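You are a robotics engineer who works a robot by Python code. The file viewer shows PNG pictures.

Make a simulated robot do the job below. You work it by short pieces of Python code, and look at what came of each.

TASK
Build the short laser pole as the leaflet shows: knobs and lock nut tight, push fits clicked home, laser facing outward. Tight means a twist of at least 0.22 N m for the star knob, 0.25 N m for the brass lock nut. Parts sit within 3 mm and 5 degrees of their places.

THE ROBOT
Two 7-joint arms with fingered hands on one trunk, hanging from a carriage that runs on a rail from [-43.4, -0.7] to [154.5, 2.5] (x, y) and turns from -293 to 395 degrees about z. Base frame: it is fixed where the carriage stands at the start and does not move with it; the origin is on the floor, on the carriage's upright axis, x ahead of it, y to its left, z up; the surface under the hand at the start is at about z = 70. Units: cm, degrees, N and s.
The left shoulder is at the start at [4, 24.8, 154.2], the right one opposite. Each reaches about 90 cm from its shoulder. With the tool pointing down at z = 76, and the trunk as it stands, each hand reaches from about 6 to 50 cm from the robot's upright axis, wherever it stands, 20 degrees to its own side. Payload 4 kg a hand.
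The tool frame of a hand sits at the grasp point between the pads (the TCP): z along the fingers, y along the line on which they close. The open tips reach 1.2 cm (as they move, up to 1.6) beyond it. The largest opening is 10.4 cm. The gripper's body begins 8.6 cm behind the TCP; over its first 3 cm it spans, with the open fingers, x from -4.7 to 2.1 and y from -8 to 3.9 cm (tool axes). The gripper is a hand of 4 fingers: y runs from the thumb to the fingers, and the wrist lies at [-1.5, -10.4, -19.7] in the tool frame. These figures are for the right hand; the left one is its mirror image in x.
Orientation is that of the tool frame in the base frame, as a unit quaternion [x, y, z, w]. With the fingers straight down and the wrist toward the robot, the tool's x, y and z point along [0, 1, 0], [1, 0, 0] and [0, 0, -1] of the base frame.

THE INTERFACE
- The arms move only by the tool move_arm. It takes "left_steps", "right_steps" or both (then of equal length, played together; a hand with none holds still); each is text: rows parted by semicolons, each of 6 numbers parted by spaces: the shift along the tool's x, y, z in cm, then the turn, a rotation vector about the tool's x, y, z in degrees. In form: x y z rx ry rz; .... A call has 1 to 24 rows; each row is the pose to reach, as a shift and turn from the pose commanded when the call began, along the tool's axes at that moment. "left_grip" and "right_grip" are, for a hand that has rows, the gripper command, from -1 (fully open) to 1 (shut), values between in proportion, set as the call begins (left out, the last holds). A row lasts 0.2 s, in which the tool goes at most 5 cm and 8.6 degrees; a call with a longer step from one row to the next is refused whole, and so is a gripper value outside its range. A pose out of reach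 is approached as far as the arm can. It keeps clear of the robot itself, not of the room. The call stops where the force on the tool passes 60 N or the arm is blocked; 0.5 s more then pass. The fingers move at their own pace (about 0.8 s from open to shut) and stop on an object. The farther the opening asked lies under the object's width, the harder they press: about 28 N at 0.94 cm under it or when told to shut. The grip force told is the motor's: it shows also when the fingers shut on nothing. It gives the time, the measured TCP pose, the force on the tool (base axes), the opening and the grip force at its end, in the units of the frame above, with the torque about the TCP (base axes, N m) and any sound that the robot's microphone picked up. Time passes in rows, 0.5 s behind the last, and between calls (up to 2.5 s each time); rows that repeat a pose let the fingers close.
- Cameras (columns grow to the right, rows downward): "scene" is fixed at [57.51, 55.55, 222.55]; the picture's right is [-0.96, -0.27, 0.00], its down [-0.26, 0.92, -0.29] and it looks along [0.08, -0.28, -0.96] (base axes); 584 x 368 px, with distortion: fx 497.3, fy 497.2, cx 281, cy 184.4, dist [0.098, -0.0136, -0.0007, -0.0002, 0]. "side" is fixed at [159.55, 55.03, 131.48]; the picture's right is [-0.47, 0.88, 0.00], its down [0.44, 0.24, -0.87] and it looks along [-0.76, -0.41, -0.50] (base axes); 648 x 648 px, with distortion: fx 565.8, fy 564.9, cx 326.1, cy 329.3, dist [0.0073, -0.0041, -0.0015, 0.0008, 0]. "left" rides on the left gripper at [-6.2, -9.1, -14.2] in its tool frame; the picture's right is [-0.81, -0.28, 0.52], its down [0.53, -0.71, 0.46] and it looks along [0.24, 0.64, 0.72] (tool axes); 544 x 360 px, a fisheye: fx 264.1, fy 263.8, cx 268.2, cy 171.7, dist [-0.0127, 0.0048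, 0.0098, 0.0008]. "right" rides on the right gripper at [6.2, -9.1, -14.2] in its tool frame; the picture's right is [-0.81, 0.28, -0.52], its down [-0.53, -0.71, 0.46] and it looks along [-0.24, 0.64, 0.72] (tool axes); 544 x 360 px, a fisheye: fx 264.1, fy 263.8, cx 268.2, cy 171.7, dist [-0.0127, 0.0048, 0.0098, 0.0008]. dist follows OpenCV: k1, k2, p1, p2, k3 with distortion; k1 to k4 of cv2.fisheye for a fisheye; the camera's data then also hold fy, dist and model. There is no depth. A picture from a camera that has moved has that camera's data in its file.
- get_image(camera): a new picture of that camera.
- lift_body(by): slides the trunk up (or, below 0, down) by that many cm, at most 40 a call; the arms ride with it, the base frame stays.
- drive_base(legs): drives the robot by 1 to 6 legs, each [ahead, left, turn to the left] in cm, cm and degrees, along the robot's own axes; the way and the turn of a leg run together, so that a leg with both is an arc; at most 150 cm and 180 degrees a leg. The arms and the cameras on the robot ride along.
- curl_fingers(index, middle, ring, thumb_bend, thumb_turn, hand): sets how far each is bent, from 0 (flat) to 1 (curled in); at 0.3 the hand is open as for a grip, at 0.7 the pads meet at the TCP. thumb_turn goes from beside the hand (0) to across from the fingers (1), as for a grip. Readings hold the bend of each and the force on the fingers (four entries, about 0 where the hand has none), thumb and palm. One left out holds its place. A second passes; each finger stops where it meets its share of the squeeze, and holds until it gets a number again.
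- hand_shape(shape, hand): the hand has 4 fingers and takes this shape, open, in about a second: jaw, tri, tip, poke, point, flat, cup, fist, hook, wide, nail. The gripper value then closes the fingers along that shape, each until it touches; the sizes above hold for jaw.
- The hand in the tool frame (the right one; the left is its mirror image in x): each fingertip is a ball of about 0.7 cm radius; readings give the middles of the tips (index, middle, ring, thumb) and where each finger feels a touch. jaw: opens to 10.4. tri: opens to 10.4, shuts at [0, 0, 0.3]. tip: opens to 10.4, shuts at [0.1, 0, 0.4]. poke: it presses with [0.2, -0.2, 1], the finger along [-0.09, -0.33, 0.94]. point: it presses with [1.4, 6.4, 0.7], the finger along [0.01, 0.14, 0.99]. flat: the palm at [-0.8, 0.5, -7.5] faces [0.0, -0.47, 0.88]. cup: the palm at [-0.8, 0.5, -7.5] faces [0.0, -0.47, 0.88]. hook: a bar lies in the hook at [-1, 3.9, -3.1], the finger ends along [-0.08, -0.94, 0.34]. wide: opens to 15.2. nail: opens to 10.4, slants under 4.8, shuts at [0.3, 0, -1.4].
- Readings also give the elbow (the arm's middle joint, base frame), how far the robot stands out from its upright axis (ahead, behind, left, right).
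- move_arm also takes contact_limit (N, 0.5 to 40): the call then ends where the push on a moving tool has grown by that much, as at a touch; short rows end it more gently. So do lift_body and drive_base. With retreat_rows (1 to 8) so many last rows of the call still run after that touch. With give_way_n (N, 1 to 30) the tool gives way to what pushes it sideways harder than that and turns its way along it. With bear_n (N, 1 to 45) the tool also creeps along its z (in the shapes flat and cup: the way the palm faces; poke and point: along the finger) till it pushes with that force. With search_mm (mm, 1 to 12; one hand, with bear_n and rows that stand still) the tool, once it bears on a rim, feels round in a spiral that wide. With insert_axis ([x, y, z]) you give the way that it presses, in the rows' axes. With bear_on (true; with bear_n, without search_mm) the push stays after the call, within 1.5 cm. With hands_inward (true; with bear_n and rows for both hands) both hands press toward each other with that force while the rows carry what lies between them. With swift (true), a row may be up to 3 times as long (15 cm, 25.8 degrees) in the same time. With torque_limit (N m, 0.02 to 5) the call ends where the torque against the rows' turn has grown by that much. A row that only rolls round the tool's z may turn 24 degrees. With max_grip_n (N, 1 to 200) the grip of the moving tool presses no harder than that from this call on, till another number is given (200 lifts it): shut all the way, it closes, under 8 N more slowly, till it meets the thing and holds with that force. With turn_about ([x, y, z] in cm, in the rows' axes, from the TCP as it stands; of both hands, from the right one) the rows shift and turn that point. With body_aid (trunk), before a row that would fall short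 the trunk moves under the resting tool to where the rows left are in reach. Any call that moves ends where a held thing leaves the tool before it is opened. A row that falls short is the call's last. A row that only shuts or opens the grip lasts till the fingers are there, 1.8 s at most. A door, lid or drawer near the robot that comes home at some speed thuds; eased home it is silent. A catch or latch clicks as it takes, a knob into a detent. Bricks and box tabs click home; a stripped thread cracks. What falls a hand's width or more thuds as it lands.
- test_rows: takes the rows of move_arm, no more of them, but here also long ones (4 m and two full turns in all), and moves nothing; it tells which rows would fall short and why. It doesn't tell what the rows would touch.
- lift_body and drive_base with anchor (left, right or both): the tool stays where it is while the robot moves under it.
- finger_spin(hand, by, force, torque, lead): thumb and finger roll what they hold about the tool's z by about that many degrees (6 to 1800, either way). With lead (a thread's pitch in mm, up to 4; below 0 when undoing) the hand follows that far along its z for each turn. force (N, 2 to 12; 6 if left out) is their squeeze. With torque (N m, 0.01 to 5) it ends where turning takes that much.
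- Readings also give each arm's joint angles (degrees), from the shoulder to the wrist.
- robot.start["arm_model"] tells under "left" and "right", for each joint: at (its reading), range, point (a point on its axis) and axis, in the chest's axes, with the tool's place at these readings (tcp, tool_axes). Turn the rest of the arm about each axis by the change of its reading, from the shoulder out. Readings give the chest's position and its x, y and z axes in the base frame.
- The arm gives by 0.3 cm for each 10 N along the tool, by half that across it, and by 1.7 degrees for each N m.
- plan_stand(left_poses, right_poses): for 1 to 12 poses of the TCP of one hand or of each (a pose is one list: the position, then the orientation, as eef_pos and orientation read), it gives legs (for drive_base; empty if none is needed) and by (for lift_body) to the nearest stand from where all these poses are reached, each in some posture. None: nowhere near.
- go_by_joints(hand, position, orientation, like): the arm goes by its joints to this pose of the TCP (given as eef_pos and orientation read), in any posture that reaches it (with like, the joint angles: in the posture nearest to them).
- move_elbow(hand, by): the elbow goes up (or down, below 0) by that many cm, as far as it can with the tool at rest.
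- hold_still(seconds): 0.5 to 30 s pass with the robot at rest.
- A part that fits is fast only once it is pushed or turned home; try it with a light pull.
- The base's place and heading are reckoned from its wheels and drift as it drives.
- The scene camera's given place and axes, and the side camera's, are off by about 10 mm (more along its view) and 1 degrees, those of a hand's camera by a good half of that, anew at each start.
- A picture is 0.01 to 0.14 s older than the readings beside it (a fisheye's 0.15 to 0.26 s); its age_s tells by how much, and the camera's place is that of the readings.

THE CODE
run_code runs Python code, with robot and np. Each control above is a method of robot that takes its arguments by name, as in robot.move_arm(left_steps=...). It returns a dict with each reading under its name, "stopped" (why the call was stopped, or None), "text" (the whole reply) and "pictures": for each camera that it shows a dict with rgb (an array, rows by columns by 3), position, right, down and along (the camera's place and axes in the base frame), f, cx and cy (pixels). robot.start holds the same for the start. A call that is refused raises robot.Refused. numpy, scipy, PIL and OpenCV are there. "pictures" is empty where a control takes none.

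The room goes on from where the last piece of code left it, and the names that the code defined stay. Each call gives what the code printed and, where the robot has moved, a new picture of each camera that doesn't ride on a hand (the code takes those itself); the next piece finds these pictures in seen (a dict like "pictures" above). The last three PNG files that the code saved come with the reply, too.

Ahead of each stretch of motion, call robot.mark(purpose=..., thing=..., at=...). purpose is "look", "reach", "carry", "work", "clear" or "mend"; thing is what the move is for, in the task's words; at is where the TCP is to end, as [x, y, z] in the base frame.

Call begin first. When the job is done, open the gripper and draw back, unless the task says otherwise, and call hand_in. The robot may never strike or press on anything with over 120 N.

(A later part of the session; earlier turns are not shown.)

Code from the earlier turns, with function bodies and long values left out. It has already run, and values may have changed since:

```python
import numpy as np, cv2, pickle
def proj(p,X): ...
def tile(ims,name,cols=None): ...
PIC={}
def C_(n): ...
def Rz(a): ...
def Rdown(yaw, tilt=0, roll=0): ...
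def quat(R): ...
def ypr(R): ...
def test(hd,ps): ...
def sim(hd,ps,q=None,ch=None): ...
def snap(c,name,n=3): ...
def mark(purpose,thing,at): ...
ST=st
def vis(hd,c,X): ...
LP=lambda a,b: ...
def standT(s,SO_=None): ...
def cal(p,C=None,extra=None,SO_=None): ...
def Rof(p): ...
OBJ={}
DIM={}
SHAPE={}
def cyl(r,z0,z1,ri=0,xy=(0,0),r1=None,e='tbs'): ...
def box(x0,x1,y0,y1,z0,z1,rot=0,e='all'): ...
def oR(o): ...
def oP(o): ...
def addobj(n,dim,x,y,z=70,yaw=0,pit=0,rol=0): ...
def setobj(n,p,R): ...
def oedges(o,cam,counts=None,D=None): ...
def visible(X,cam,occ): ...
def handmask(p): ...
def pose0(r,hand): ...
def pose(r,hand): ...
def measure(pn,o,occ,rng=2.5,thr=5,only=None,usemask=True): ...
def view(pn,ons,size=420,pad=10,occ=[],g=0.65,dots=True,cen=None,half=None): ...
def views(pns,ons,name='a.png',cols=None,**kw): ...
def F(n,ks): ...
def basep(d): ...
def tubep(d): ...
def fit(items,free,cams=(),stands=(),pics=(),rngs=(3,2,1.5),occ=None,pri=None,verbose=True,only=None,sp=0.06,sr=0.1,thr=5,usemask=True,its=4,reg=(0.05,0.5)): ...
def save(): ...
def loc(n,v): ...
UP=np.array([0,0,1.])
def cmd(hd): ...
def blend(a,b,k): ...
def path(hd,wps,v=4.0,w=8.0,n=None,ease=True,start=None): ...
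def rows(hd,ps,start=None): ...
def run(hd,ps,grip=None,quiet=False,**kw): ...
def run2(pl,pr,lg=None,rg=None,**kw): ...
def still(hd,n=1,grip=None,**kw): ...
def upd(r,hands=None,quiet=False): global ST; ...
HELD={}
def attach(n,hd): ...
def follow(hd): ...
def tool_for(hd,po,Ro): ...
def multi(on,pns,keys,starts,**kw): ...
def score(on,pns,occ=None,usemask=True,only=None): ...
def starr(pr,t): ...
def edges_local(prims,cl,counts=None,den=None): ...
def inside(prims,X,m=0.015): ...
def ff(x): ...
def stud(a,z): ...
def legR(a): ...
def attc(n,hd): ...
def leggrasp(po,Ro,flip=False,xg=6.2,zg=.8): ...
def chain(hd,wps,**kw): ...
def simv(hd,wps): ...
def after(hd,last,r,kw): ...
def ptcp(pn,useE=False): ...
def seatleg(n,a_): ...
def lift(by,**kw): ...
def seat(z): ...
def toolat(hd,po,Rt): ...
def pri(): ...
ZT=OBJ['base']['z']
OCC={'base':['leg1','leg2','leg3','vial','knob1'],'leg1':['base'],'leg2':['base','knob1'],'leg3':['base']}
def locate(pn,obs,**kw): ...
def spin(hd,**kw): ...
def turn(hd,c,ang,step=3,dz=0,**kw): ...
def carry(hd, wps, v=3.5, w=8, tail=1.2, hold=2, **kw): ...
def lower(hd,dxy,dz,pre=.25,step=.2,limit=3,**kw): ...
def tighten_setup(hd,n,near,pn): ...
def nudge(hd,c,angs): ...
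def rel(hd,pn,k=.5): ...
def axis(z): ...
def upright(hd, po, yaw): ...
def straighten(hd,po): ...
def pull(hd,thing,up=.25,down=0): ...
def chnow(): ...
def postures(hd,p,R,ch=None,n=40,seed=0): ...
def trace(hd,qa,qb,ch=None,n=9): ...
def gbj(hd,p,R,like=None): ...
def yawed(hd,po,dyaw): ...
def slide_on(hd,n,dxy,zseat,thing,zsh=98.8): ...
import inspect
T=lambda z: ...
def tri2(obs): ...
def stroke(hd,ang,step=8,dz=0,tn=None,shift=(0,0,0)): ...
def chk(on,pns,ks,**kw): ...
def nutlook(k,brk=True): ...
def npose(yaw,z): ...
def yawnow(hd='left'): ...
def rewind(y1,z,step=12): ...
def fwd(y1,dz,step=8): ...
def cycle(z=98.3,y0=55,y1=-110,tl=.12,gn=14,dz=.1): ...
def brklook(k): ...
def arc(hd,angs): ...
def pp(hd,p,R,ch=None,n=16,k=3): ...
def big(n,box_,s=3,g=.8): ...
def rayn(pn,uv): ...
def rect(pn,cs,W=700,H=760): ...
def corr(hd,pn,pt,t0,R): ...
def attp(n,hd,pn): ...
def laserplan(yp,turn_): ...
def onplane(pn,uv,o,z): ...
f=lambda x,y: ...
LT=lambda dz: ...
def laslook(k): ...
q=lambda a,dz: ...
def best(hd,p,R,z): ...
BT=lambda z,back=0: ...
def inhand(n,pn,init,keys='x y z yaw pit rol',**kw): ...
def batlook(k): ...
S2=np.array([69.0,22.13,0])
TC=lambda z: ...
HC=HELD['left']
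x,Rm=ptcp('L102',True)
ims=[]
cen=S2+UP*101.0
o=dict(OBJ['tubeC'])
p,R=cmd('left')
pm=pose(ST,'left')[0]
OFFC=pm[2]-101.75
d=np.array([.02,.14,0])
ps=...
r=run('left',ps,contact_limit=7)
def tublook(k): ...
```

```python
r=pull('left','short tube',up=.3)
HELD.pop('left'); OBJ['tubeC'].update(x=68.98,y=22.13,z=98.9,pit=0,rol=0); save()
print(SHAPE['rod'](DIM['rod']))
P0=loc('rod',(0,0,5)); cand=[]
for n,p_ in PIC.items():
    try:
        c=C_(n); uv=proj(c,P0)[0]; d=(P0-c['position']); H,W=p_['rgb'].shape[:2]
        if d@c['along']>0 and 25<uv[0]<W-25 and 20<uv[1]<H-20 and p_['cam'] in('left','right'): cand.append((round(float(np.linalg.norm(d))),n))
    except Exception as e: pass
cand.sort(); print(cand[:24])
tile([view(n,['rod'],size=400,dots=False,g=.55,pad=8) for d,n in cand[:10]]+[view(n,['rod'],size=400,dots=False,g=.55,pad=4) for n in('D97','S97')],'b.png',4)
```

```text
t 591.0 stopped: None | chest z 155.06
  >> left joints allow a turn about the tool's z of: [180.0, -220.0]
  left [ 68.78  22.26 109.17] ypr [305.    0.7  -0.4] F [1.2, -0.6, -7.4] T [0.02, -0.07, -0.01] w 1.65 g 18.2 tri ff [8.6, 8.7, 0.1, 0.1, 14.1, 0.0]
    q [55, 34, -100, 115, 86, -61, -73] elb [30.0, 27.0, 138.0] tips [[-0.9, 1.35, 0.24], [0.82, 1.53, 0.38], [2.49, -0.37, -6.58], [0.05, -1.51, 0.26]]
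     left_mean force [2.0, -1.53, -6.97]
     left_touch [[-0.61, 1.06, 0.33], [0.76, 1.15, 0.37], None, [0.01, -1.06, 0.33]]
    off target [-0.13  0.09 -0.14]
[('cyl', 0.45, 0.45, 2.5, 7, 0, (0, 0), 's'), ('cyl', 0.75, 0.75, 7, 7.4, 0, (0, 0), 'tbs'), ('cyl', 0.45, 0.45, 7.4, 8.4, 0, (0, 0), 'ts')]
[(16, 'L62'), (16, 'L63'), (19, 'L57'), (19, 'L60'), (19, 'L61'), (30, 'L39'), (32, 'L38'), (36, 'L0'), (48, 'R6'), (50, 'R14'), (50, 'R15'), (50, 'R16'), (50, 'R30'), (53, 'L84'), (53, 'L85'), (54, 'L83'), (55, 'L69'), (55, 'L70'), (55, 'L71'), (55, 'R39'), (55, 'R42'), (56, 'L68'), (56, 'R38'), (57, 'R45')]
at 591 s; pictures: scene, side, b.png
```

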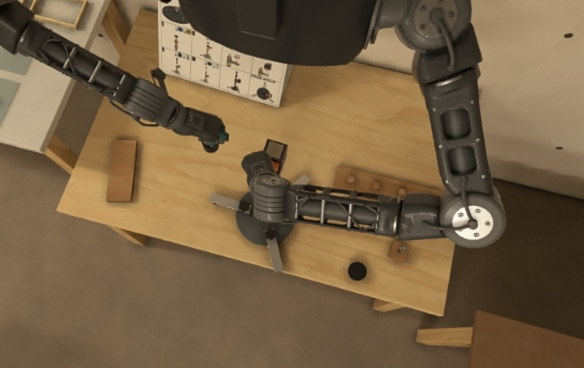

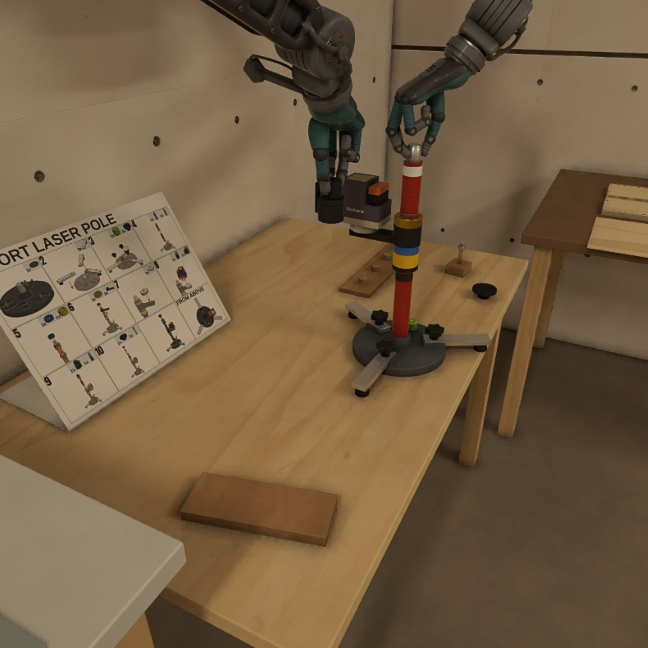

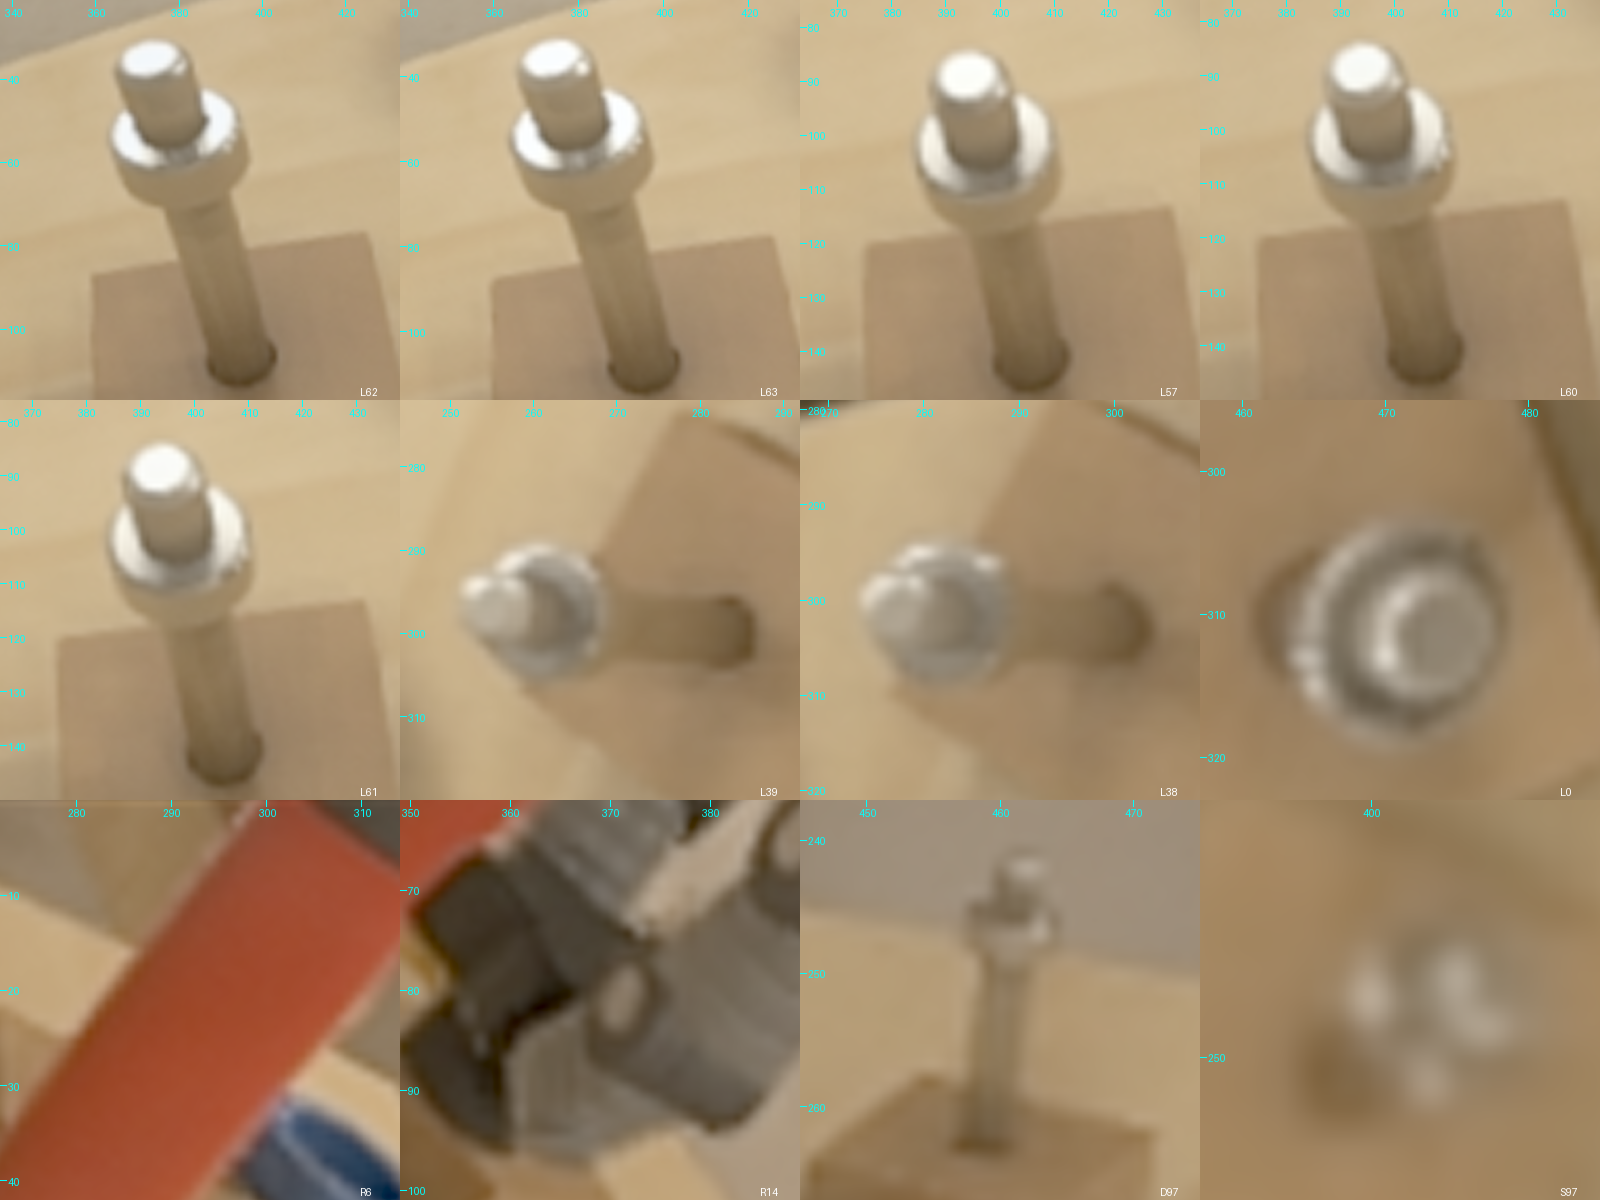

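```python
DIM['rod'].update(r=.47,c0=6.3,c1=7.1,cr=.88,r2=.48,h=8.4,z0=2.4)
SHAPE['rod']=lambda d:[cyl(d['r'],d['z0'],d['c0'],e='sb'),cyl(d['cr'],d['c0'],d['c1']),cyl(d['r2'],d['c1'],d['h'],e='tsb')]
OBJ['rod']['z']=ZT
pl=['L62','L63','L57','L60','L61','L39','L38','L0','D97']
fit([('rod',pl)],F('rod','x y pit rol')+F('@rod','c0 c1 h z0'),rngs=(4,3,2),thr=3)
fit([('rod',pl)],F('rod','x y pit rol')+F('@rod','r c0 c1 cr r2 h z0'),pics=['L39','L38','L0'],rngs=(2,1.3),thr=3)
tile([view(n,['rod'],size=400,g=.55,pad=8) for n in ['L62','L57','L61','L39','L38','L0','D97','S97']],'b.png',4)
```

```text
rod: x=27.34(0.01) y=21.07(0.06) pit=0.16(0.10) rol=-5.72(0.47)
@rod: c0=6.40(0.02) c1=7.03(0.01) h=8.07(0.01) z0=2.70(0.05)
rod/L62 210 0.31 | rod/L63 208 0.60 | rod/L57 173 0.36 | rod/L60 173 0.54 | rod/L61 174 0.62 | rod/L39 113 0.50 | rod/L38 103 0.49 | rod/L0 65 0.63 | rod/D97 57 0.60
rod: x=27.37(0.01) y=21.53(0.06) pit=-0.16(0.11) rol=-1.82(0.51)
@rod: r=0.50(0.01) c0=6.34(0.03) c1=7.02(0.02) cr=0.84(0.01) r2=0.47(0.01) h=8.05(0.02) z0=2.39(0.06)
L39 [ 0.04 -0.01 -0.01 -0.03 -0.05 -0.03] L38 [-0.   -0.04 -0.02 -0.06  0.    0.01] L0 [ 0.03  0.03 -0.01  0.05 -0.05  0.  ] rod/L62 205 0.34 | rod/L63 207 0.55 | rod/L57 168 0.44 | rod/L60 170 0.50 | rod/L61 168 0.51 | rod/L39 115 0.39 | rod/L38 104 0.30 | rod/L0 71 0.42 | rod/D97 57 0.35
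at 591 s; pictures: b.png
```

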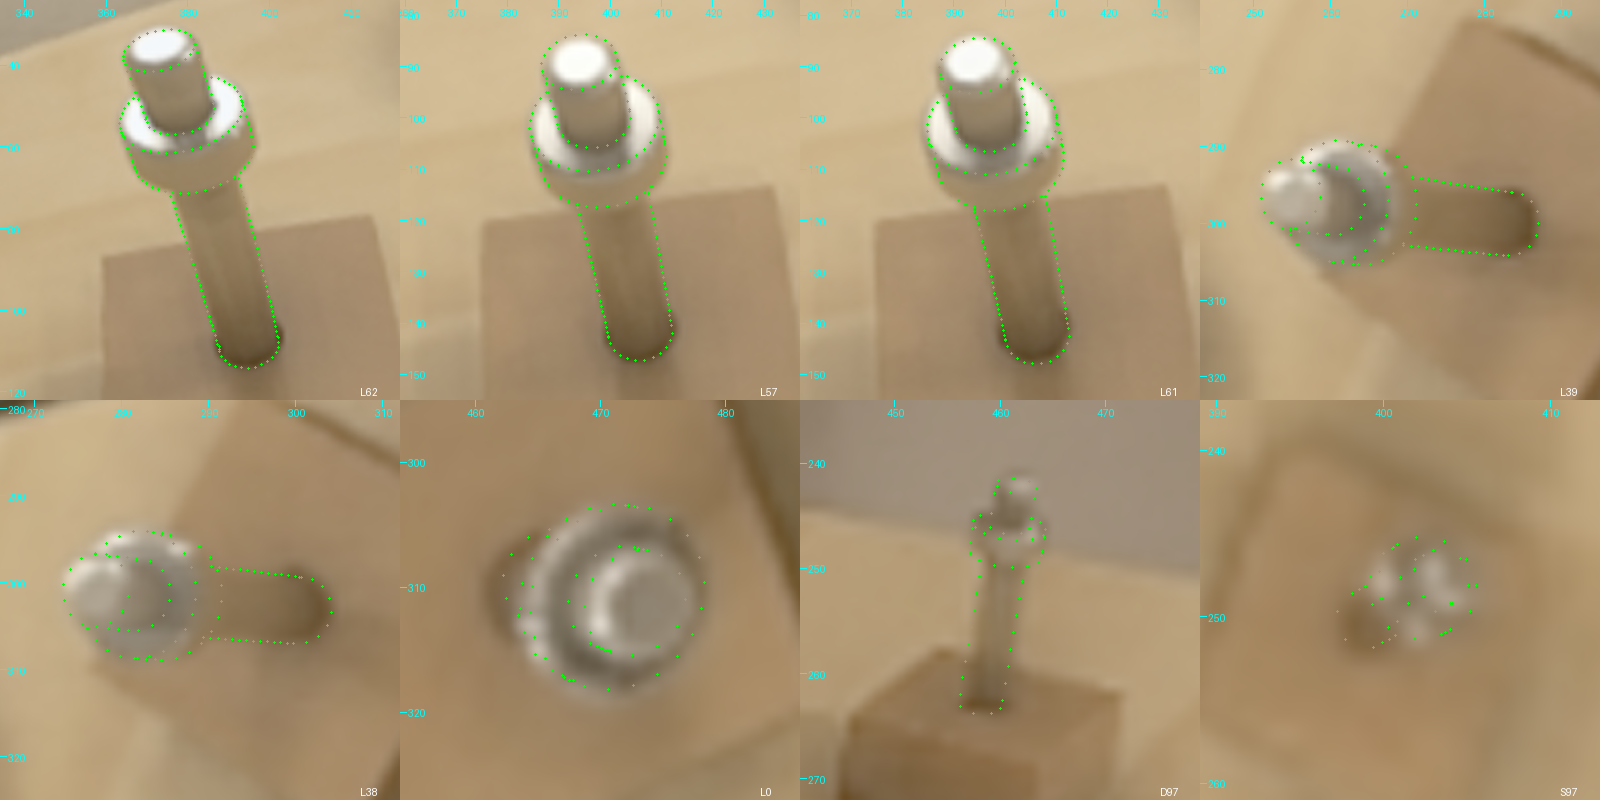

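```python
OBJ['rod'].update(x=27.36,y=21.72,pit=0,rol=0)
RR=Rdown(45); gR=loc('rod',(0,0,6.7))-RR@np.array([0,-.05,.36])
# clamp in the hand, from a fresh picture
snap('right','R104'); snap('side','D104'); H0=HELD['right']; x,Rm=ptcp('R104',True); setobj('clamp',x+Rm@H0[1],Rm@H0[2])
fit([('clamp',['R104','D104'])],F('clamp','x y z yaw pit rol')); attp('clamp','right','R104'); print(ypr(Rm))
KY=-91.0; KT=lambda z,xy=None: tool_for('right',(S2 if xy is None else xy)+UP*z,Rz(KY))
p,R=cmd('left')
wl=[(p+UP*3.5,R),(np.array([60,23,111.]),Rdown(-42)),(np.array([40,23,96.]),Rdown(10)),(gR+UP*6,RR),(gR+UP*3,RR)]
pl_=[(p-UP*.15,R)]*2+path('left',wl,n=20)+[wl[-1]]*2
p,R=cmd('right'); e=KT(110.6)
pr=[(p,R)]*5+path('right',[(np.array([81,19.5,114.5]),Rdown(195)),(np.array([73,22,117.5]),e[1]),(e[0]+UP*.9,e[1]),(e[0]+UP*.15,e[1])],n=17)+[e]*2
for hd,ps in (('left',pl_),('right',pr)): sim(hd,ps); test(hd,ps)
print([round(float(np.linalg.norm(a[0]-b[0])),1) for a,b in zip(pl_,pr)], e[0], ypr(e[1]))
tile([view('R104',['clamp'],size=500),view('D104',['clamp'],size=500)],'a.png',2)
```

```text
clamp: x=85.11(0.03) y=15.24(0.01) z=101.25(0.02) yaw=-105.89(0.69) pit=-0.46(0.24) rol=1.20(0.37)
clamp/R104 210 0.46 | clamp/D104 172 0.33
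in hand clamp [-0.13 -0.3   5.48]
[188.11   0.26   0.24]
sim err 0.01 margin 19 elbow ymin -4 [ -20.   30.    1.   55.   99.  -44. -114.] [ 31.  -3. 128.]
test: every row is in reach
left fingertips at the last pose, as now bent (base frame): [[29.0, 22.2, 80.0], [27.8, 23.7, 79.9], [25.3, 23.4, 86.9], [26.3, 20.8, 80.0]]
sim err 0.01 margin 2 elbow ymin 11 [ 31.  37. -74. 130.  59. -67. -31.] [113.  22. 132.]
test: every row is in reach
right fingertips at the last pose, as now bent (base frame): [[67.8, 20.6, 115.6], [66.9, 22.1, 115.5], [68.3, 24.4, 122.5], [70.7, 22.8, 115.5]]
[17.7, 17.7, 18.1, 19.4, 22.2, 24.6, 26.7, 28.7, 30.8, 32.9, 35.1, 37.4, 39.6, 41.8, 44.0, 46.2, 48.4, 50.4, 52.3, 53.7, 54.5, 54.9, 54.8, 54.8] [ 68.86  21.87 116.08] [202.99  -0.64  -0.67]
at 591 s; pictures: scene, side, a.png
```

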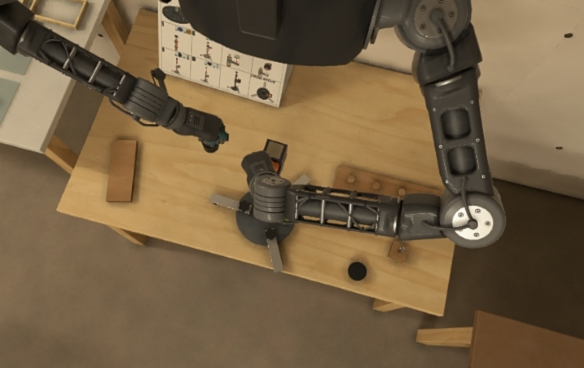

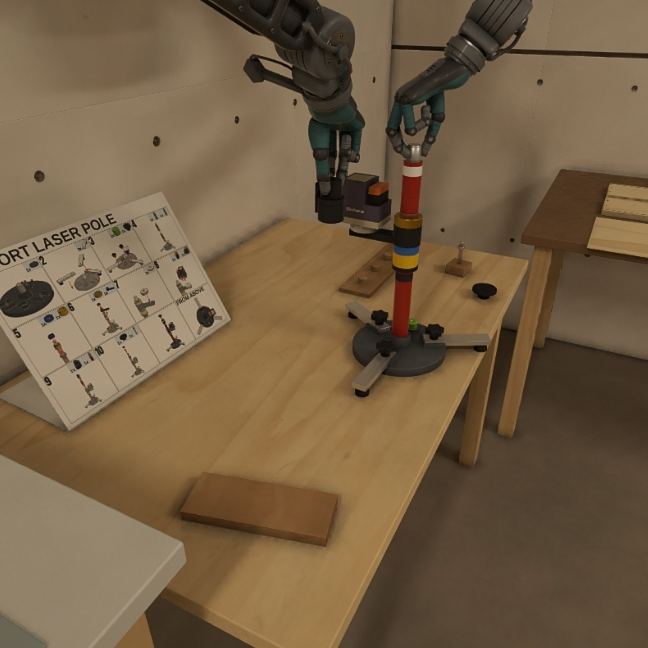

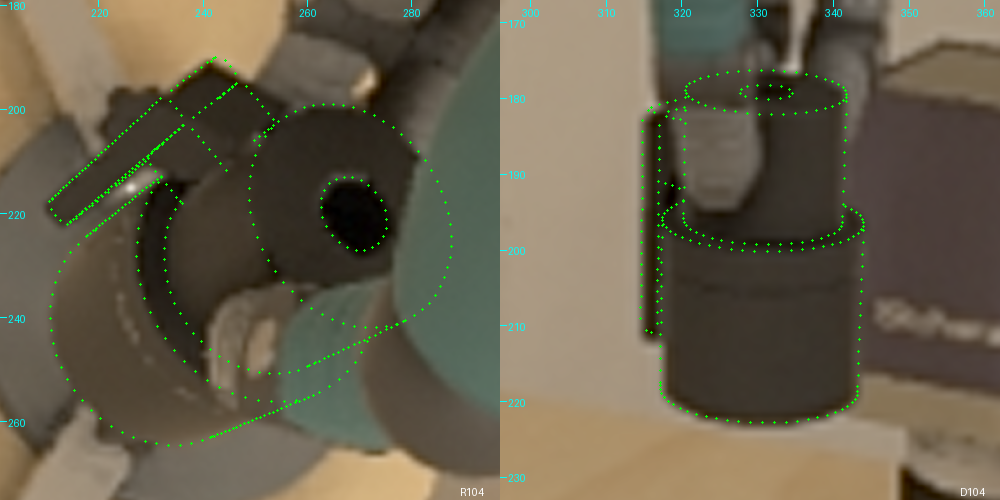

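```python
pr=[(p,R)]*5+path('right',[(np.array([81,21.5,113.5]),Rdown(198)),(np.array([73.5,22.3,117.3]),e[1]),(e[0]+UP*.9,e[1]),(e[0]+UP*.15,e[1])],n=17)+[e]*2
mark('carry','black clamp',KT(107.3)[0])
r=run2(pl_,pr,lg=.2); HK=HELD['right']
def clamplook(k,first=False):
    for c_,n in [('right','R'),('side','D'),('scene','S')]: snap(c_,n+str(k))
    OCC['tubeC']=['clamp']; OCC['nut']=['spig','tubeB','tubeC','clamp']; OCC['laser']=['batt','tubeC','clamp']; OCC['batt']=['laser','tubeC','clamp']; OCC['brk']=['nut','tubeB','disc','laser','batt','tubeC','clamp']
    x,Rm=ptcp('R%d'%k,True); setobj('clamp',x+Rm@HK[1],Rm@HK[2])
    locate('R%d'%k,['laser','batt','tubeC','nut','brk'])
    x,Rm=ptcp('R%d'%k,True); setobj('clamp',x+Rm@HK[1],Rm@HK[2]); print('predicted',{a:round(float(b),2) for a,b in OBJ['clamp'].items() if a!='dim'})
    fit([('clamp',['R%d'%k,'D%d'%k])],F('clamp','x y z yaw pit rol'))
    chk('tubeC',['R%d'%k,'D%d'%k],'x y')
    tile([view('R%d'%k,['clamp','tubeC','laser','batt'],size=650,occ=['clamp','laser','tubeC']),view('D%d'%k,['clamp','tubeC'],size=650,occ=['clamp'])],'a.png',2)
clamplook(105)
snap('left','L105'); locate('L105',['rod'],thr=3); x,Rm=ptcp('L105',True); print('rod grip point in tool',Rm.T@(loc('rod',(0,0,6.7))-x))
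tile([view('L105',['rod'],size=500,pad=25)],'b.png',1)
```

```text
t 596.3 stopped: None | chest z 155.07
  >> left joints allow a turn about the tool's z of: [140.0, -120.0] | right joints allow a turn about the tool's z of: [160.0, -200.0]
  left [27.51 21.94 80.4 ] ypr [44.7 -0.1 -0. ] F [-0.1, 0.3, 0.9] T [0.0, 0.0, 0.0] w 4.1 g 0.1 tri ff [0.1, 0.0, 0.0, 0.0, 0.1, 0.1]
    q [-14, 46, -35, 56, 142, -30, -126] elb [25.0, 0.0, 131.0] tips [[-0.91, 2.69, 0.48], [0.91, 2.73, 0.42], [2.44, -0.71, -5.56], [-0.04, -2.88, 0.22]]
  right [ 68.92  21.97 115.9 ] ypr [203.2  -0.6  -0.4] F [-0.1, 0.4, -1.0] T [0.01, 0.01, 0.0] w 2.24 g 18.0 tri ff [5.5, 9.8, 0.0, 0.1, 15.7, 0.1]
    q [50, 38, -92, 130, 62, -55, -23] elb [114.0, 28.0, 137.0] tips [[0.97, 1.52, 0.34], [-0.77, 1.74, 0.43], [-2.39, -0.45, -6.52], [0.13, -2.15, 0.29]]
     right_touch [[0.57, 1.21, 0.3], [-0.83, 1.24, 0.36], None, [0.07, -1.67, 0.32]]

R105 [ 0.06 -0.01 -0.02  0.04 -0.02  0.11] laser/R105 514 0.30 | batt/R105 138 0.32 | tubeC/R105 135 0.57 | nut/R105 108 0.53 | brk/R105 109 0.33
predicted {'x': 68.91, 'y': 22.17, 'z': 110.41, 'yaw': -90.77, 'pit': 0.13, 'rol': 0.2}
clamp: x=68.84(0.02) y=22.15(0.01) z=110.26(0.02) yaw=-91.96(0.73) pit=0.05(0.20) rol=0.55(0.31)
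clamp/R105 214 0.22 | clamp/D105 186 0.32
tubeC: x=69.06(0.02) y=22.14(0.01)
tubeC/R105 138 0.62 | tubeC/D105 128 0.20

L105 [ 0.06  0.02  0.02  0.03 -0.05 -0.03] rod/L105 124 0.28
rod grip point in tool [ 0.07 -0.1   3.55]
at 596 s; pictures: scene, side, a.png, b.png
```

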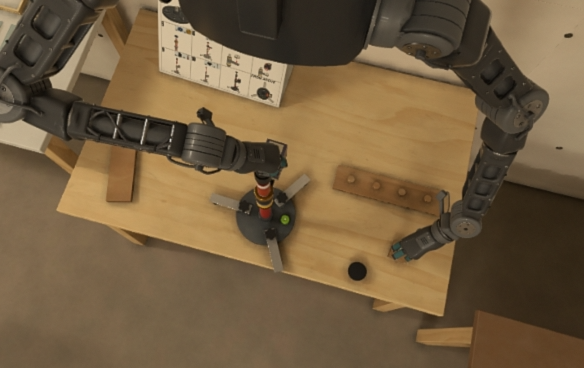

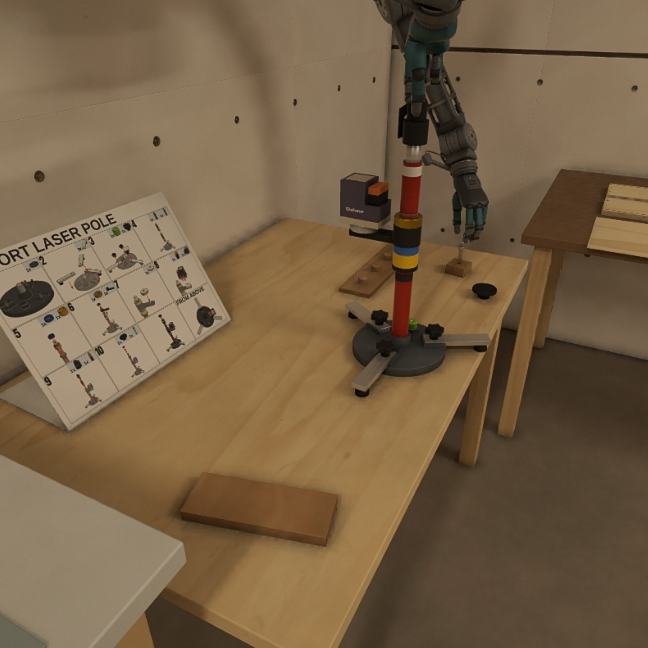

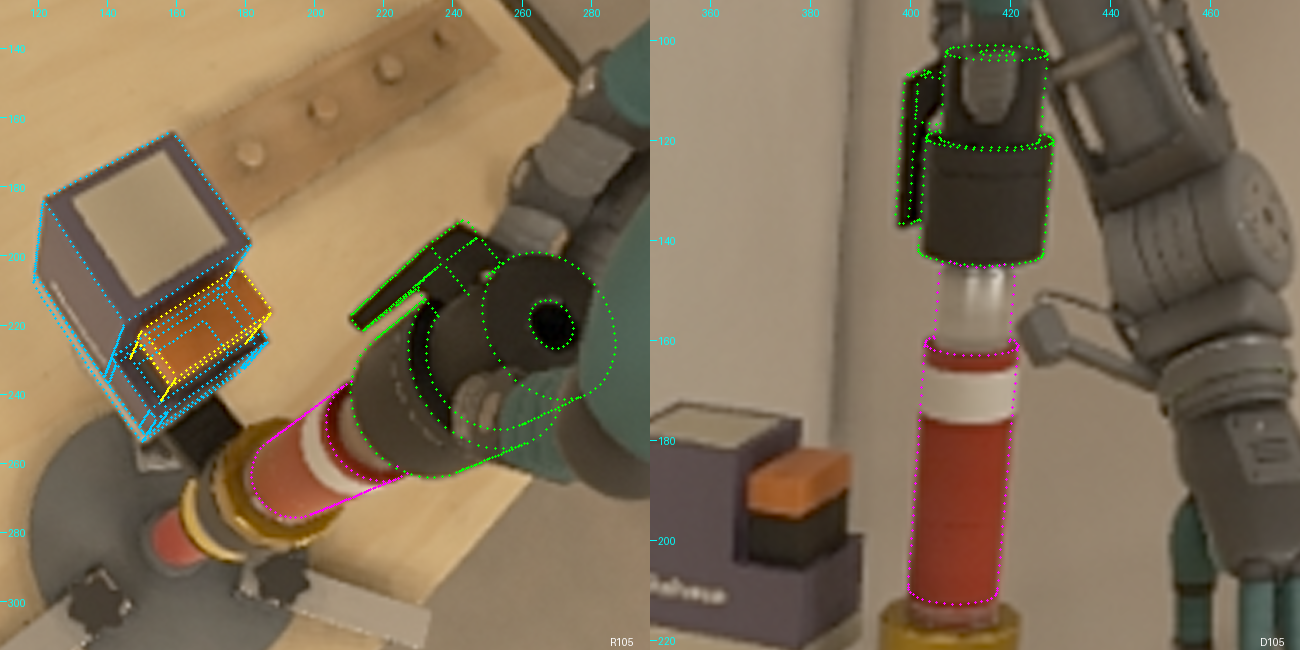

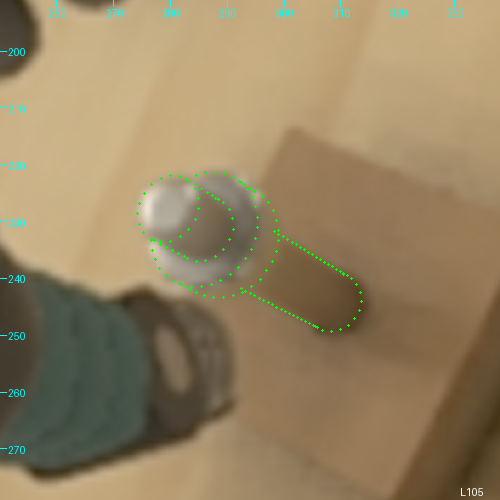

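```python
p,R=cmd('right'); pm=pose(ST,'right')[0]; print(p,pm); OFFK=pm[2]-110.3
d=np.array([.17,-.02,0]); p[2]=p[2]
ps=[(p+d*.8,R),(p+d-UP*.1,R)]+[(p+d-UP*z,R) for z in np.r_[.25,.4,.55,.7,.9,1.15,1.45,1.75,2.05,2.3,2.5,2.65,2.8,2.95,3.1,3.25,3.4,3.55]]
r=run('right',ps,contact_limit=7)
print('clamp bottom',pose(r,'right')[0][2]-OFFK)
clamplook(106)
```

```text
[ 68.88  21.91 116.01] [ 68.92  21.97 115.9 ]
t 599.6 stopped: stopped in row 14 (right hand): the force on the tool changed by as much as was asked; the commanded pose now lies on the row's line, as far along as the tool got | chest z 155.06
  >> right joints allow a turn about the tool's z of: [160.0, -200.0] | stopped in row 14 (right hand): the force on the tool changed by as much as was asked; the commanded pose now lies on the row's line, as far along as the tool got
  right [ 68.93  21.99 113.8 ] ypr [203.2  -0.6  -0.4] F [-0.2, -1.1, -1.3] T [-0.01, 0.0, -0.03] w 2.27 g 18.6 tri ff [5.3, 10.7, 0.1, 0.1, 15.6, 0.0]
    q [48, 38, -93, 128, 61, -53, -25] elb [113.0, 27.0, 136.0] tips [[0.77, 1.35, 0.36], [-0.97, 1.68, 0.44], [-2.39, -0.45, -6.52], [-0.09, -2.16, 0.24]]
     right_touch [[0.65, 1.1, 0.21], [-1.05, 1.34, 0.42], None, [-0.04, -1.56, 0.24]]
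    off target [-0.12  0.1   1.34]
clamp bottom 108.19999999999999

R106 [ 0.01  0.02 -0.07  0.06  0.    0.08] laser/R106 538 0.30 | batt/R106 150 0.40 | tubeC/R106 99 0.64 | nut/R106 110 0.51 | brk/R106 111 0.31
predicted {'x': 69.04, 'y': 22.14, 'z': 108.23, 'yaw': -90.8, 'pit': 0.18, 'rol': 0.16}
clamp: x=68.97(0.02) y=22.10(0.01) z=108.16(0.02) yaw=-90.39(0.59) pit=-1.51(0.18) rol=0.90(0.33)
clamp/R106 220 0.21 | clamp/D106 185 0.30
tubeC: x=69.03(0.02) y=22.17(0.01)
tubeC/R106 105 0.42 | tubeC/D106 106 0.17
at 600 s; pictures: scene, side, a.png
```

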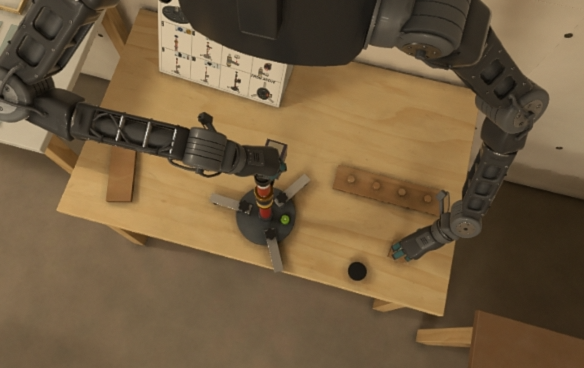

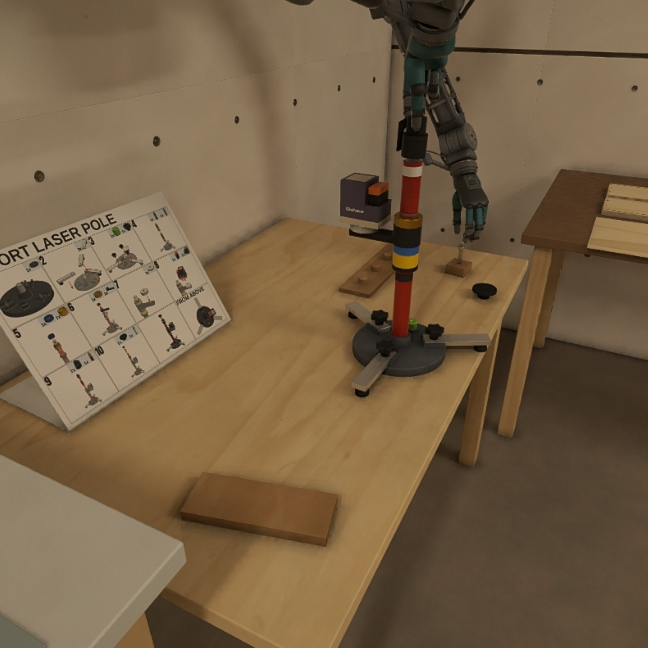

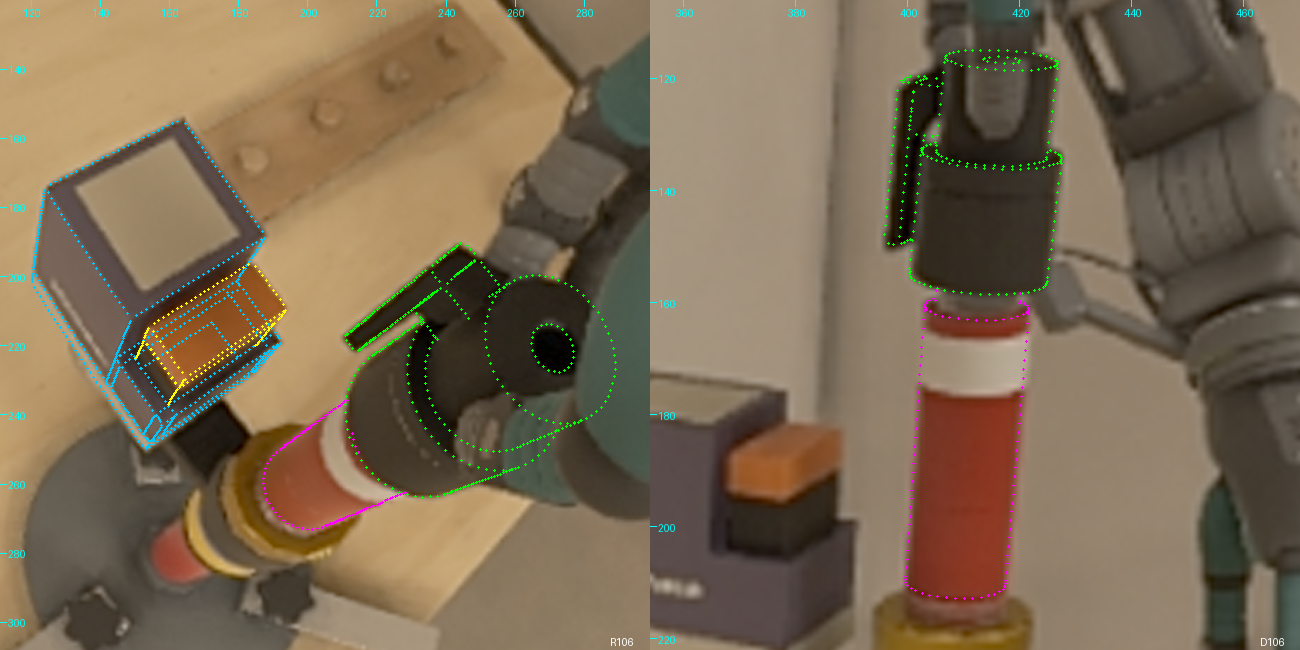

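```python
p,R=cmd('right'); mark('work','black clamp',p-UP*.85)
d=np.array([.05,-.04,0])
r=run('right',[(p+d-UP*z,R) for z in np.arange(.15,1.75,.11)],contact_limit=20,grip=1,max_grip_n=24)
print('clamp bottom',pose(r,'right')[0][2]-OFFK)
clamplook(107)
```

```text
t 603.1 stopped: None | chest z 155.08
  >> right joints allow a turn about the tool's z of: [170.0, -200.0] | heard: snap
  right [ 68.93  21.82 112.88] ypr [203.3  -0.7  -0.6] F [2.7, -0.8, 17.9] T [0.08, -0.1, 0.05] w 2.08 g 24.3 tri ff [10.8, 13.9, 0.0, 0.0, 25.9, 0.0]
    q [48, 38, -93, 127, 60, -52, -26] elb [113.0, 27.0, 137.0] tips [[0.77, 1.35, 0.36], [-0.97, 1.68, 0.44], [-2.39, -0.45, -6.52], [-0.09, -2.16, 0.24]]
     right_touch [[0.69, 1.08, 0.29], [-0.94, 1.31, 0.38], None, [-0.03, -1.62, 0.24]]
    off target [-0.05 -0.13  0.77]
clamp bottom 107.27999999999999

R107 [ 0.05 -0.03  0.06  0.05  0.04  0.11] laser/R107 554 0.31 | batt/R107 143 0.34 | tubeC/R107 93 0.61 | nut/R107 113 0.49 | brk/R107 112 0.41
predicted {'x': 68.95, 'y': 22.06, 'z': 107.31, 'yaw': -90.6, 'pit': 0.23, 'rol': -0.04}
clamp: x=68.90(0.02) y=22.13(0.01) z=107.38(0.02) yaw=-91.79(0.71) pit=-0.31(0.18) rol=0.79(0.32)
clamp/R107 215 0.16 | clamp/D107 187 0.27
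tubeC: x=69.00(0.03) y=22.18(0.01)
tubeC/R107 95 0.47 | tubeC/D107 82 0.18
at 603 s; pictures: scene, side, a.png
```

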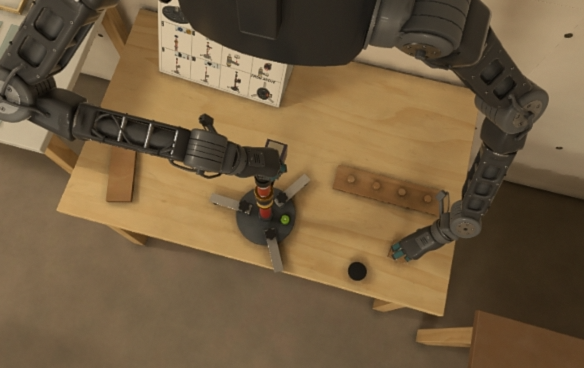

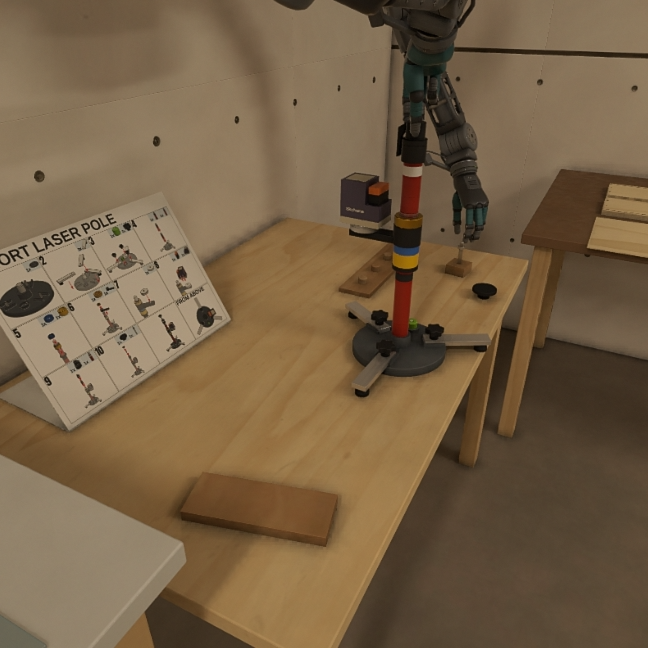

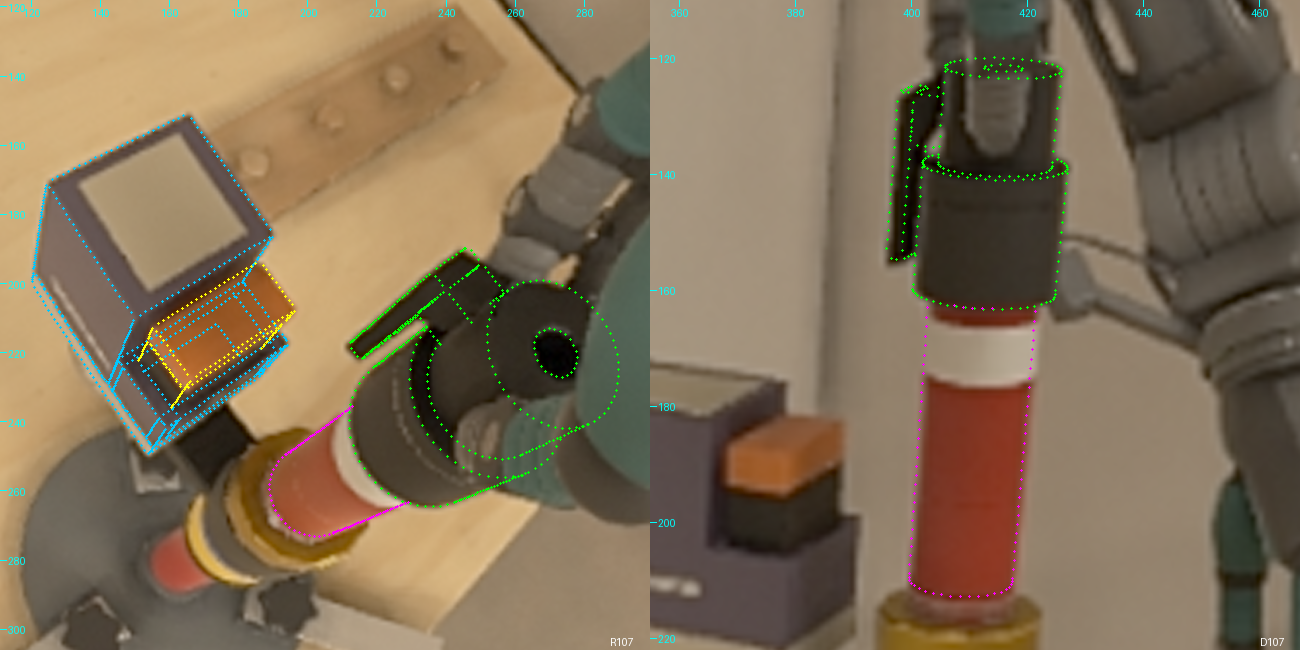

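```python
p,R=cmd('right'); pm=pose(ST,'right')[0]; t=pm+np.array([.04,.03,.25])
r=run('right',[((p+t)/2,R),(t-UP*.2,R)]+[(t,R)]*3)
ok=r['right_mean force'][2]<-2.5 if 'right_mean force' in r else r['right_ft_force'][2]<-2.5
print(ok)
if ok:
    HELD.pop('right'); p,R=cmd('right')
    g=corr('left','L105',loc('rod',(0,0,6.7)),(0,-.05,.36),RR)
    wr=[(p+UP*3.2+np.array([.3,0,0]),R),(np.array([78,22.5,115.]),Rdown(200)),(np.array([93,21,107.]),Rdown(190))]
    pr=[(p-UP*.15,R)]*2+path('right',wr,n=13)
    pl_=path('left',[(g+UP*1.5,RR),(g,RR)],n=10)
    sim('right',pr); test('right',pr)
    mark('reach','rod',g)
    r=run2(pl_,pr,lg=.35,rg=-.05)
    snap('left','L108'); snap('side','D108'); snap('scene','S108'); locate('L108',['rod'],thr=3); x,Rm=ptcp('L108',True); print('rod grip point in tool',Rm.T@(loc('rod',(0,0,6.7))-x))
    fit([('clamp',['D108','S108'])],F('clamp','x y z yaw'))
    tile([view('L108',['rod'],size=500,pad=25),view('D108',['clamp','tubeC'],size=500),view('S108',['clamp','laser'],size=500)],'a.png',3)
```

```text
t 604.2 stopped: None | chest z 155.06
  >> right joints allow a turn about the tool's z of: [160.0, -200.0]
  right [ 69.07  21.9  112.96] ypr [203.3  -0.6  -0.4] F [-0.3, -0.9, -2.5] T [0.02, 0.01, 0.05] w 2.0 g 24.0 tri ff [10.4, 13.0, 0.1, 0.0, 21.5, 0.1]
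    q [48, 38, -93, 127, 61, -52, -26] elb [113.0, 27.0, 136.0] tips [[0.77, 1.35, 0.36], [-0.92, 1.7, 0.39], [-2.39, -0.45, -6.52], [-0.02, -1.96, 0.37]]
     right_mean force [0.13, -0.32, -2.4]
     right_touch [[0.73, 1.13, 0.37], [-0.85, 1.45, 0.38], None, [0.02, -1.54, 0.36]]
    off target [ 0.1   0.05 -0.17]
False
at 604 s; pictures: scene, side
```

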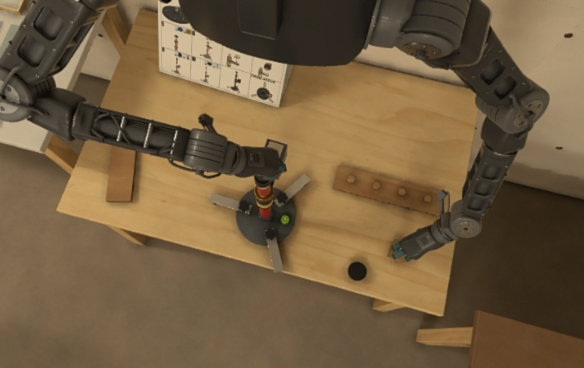

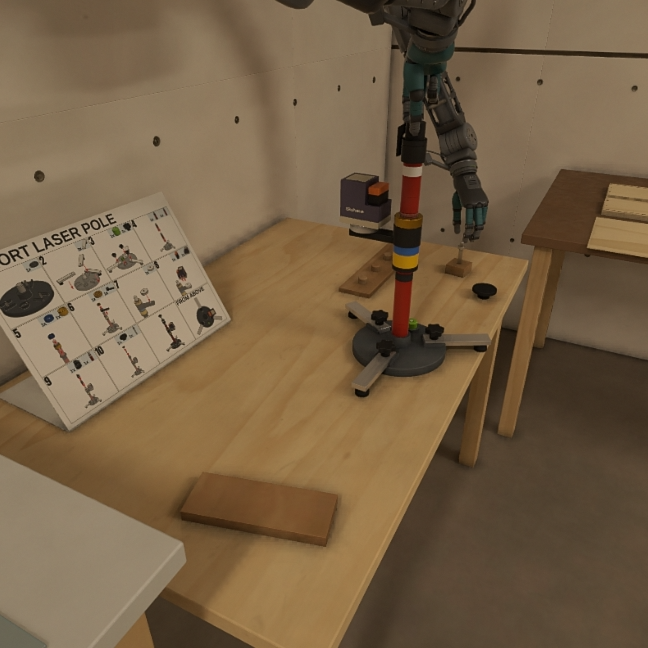

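```python
p,R=cmd('right'); r=run('right',[(p+UP*.13,R)]*3)
ok=r['right_mean force'][2]<-3; print(ok)
if ok:
    HELD.pop('right'); p,R=cmd('right')
    g=corr('left','L105',loc('rod',(0,0,6.7)),(0,-.05,.36),RR)
    wr=[(p+UP*3.2+np.array([.3,0,0]),R),(np.array([78,22.5,115.]),Rdown(200)),(np.array([93,19,107.]),Rdown(190))]
    pr=[(p-UP*.25,R)]*2+path('right',wr,n=13)
    pl_=path('left',[(g+UP*1.5,RR),(g,RR)],n=10)
    sim('right',pr); test('right',pr)
    mark('reach','rod',g)
    r=run2(pl_,pr,lg=.35,rg=-.05)
    snap('left','L108'); snap('side','D108'); snap('scene','S108'); locate('L108',['rod'],thr=3); x,Rm=ptcp('L108',True); print('rod grip point in tool',Rm.T@(loc('rod',(0,0,6.7))-x))
    fit([('clamp',['D108','S108'])],F('clamp','x y z yaw'))
    tile([view('L108',['rod'],size=500,pad=25),view('D108',['clamp','tubeC'],size=500),view('S108',['clamp','laser'],size=500)],'a.png',3)
```

```text
t 604.9 stopped: None | chest z 155.06
  >> right joints allow a turn about the tool's z of: [160.0, -200.0]
  right [ 69.1   21.86 112.99] ypr [203.3  -0.6  -0.4] F [-1.1, -0.2, -4.8] T [0.05, -0.03, 0.06] w 2.0 g 24.2 tri ff [10.2, 12.6, 0.0, 0.1, 20.9, 0.0]
    q [48, 38, -93, 127, 61, -52, -26] elb [114.0, 27.0, 136.0] tips [[0.77, 1.35, 0.36], [-0.92, 1.7, 0.39], [-2.39, -0.45, -6.52], [-0.02, -1.96, 0.37]]
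     right_mean force [0.02, -0.14, -5.48]
     right_touch [[0.69, 1.22, 0.31], [-0.89, 1.34, 0.35], None, [-0.06, -1.58, 0.28]]
    off target [ 0.09 -0.01 -0.2 ]
True
sim err 0.00 margin 7 elbow ymin 9 [ 11.  82. -71. 132.  77. -31. -64.] [128.   9. 148.]
test: every row is in reach
right fingertips at the last pose, as now bent (base frame): [[91.8, 17.8, 106.8], [91.2, 19.5, 106.7], [93.0, 21.4, 113.7], [95.0, 19.2, 106.8]]
t 608.3 stopped: None | chest z 155.02
  >> left joints allow a turn about the tool's z of: [40.0, -110.0] | right joints allow a turn about the tool's z of: [10.0, -200.0]
  left [27.29 21.82 77.51] ypr [44.7 -0.1 -0. ] F [-0.3, -0.3, 0.9] T [-0.01, -0.03, 0.0] w 3.47 g 0.0 tri ff [0.0, 0.0, 0.1, 0.1, 0.0, 0.0]
    q [-9, 38, -31, 43, 136, -37, -130] elb [28.0, 2.0, 128.0] tips [[-0.78, 2.43, 0.38], [0.91, 2.32, 0.41], [2.43, -0.66, -5.41], [0.02, -2.51, 0.27]]
  right [ 93.11  19.   106.99] ypr [190.1   0.2  -0.1] F [0.1, 0.1, -0.2] T [-0.02, 0.01, 0.02] w 5.56 g 0.0 tri ff [0.1, 0.0, 0.1, 0.0, 0.0, 0.0]
    q [37, 83, -97, 132, 78, -28, -63] elb [128.0, 11.0, 149.0] tips [[0.85, 3.4, 0.36], [-0.97, 3.39, 0.41], [-2.6, -0.63, -5.43], [-0.03, -3.46, 0.3]]

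L108 [ 0.1   0.   -0.    0.01 -0.07 -0.05] rod/L108 154 0.39
rod grip point in tool [-0.02  0.03  0.67]
clamp: x=68.98(0.02) y=22.05(0.02) z=107.40(0.02) yaw=-91.50(1.15)
clamp/D108 240 0.26 | clamp/S108 164 0.37
at 608 s; pictures: scene, side, a.png
```

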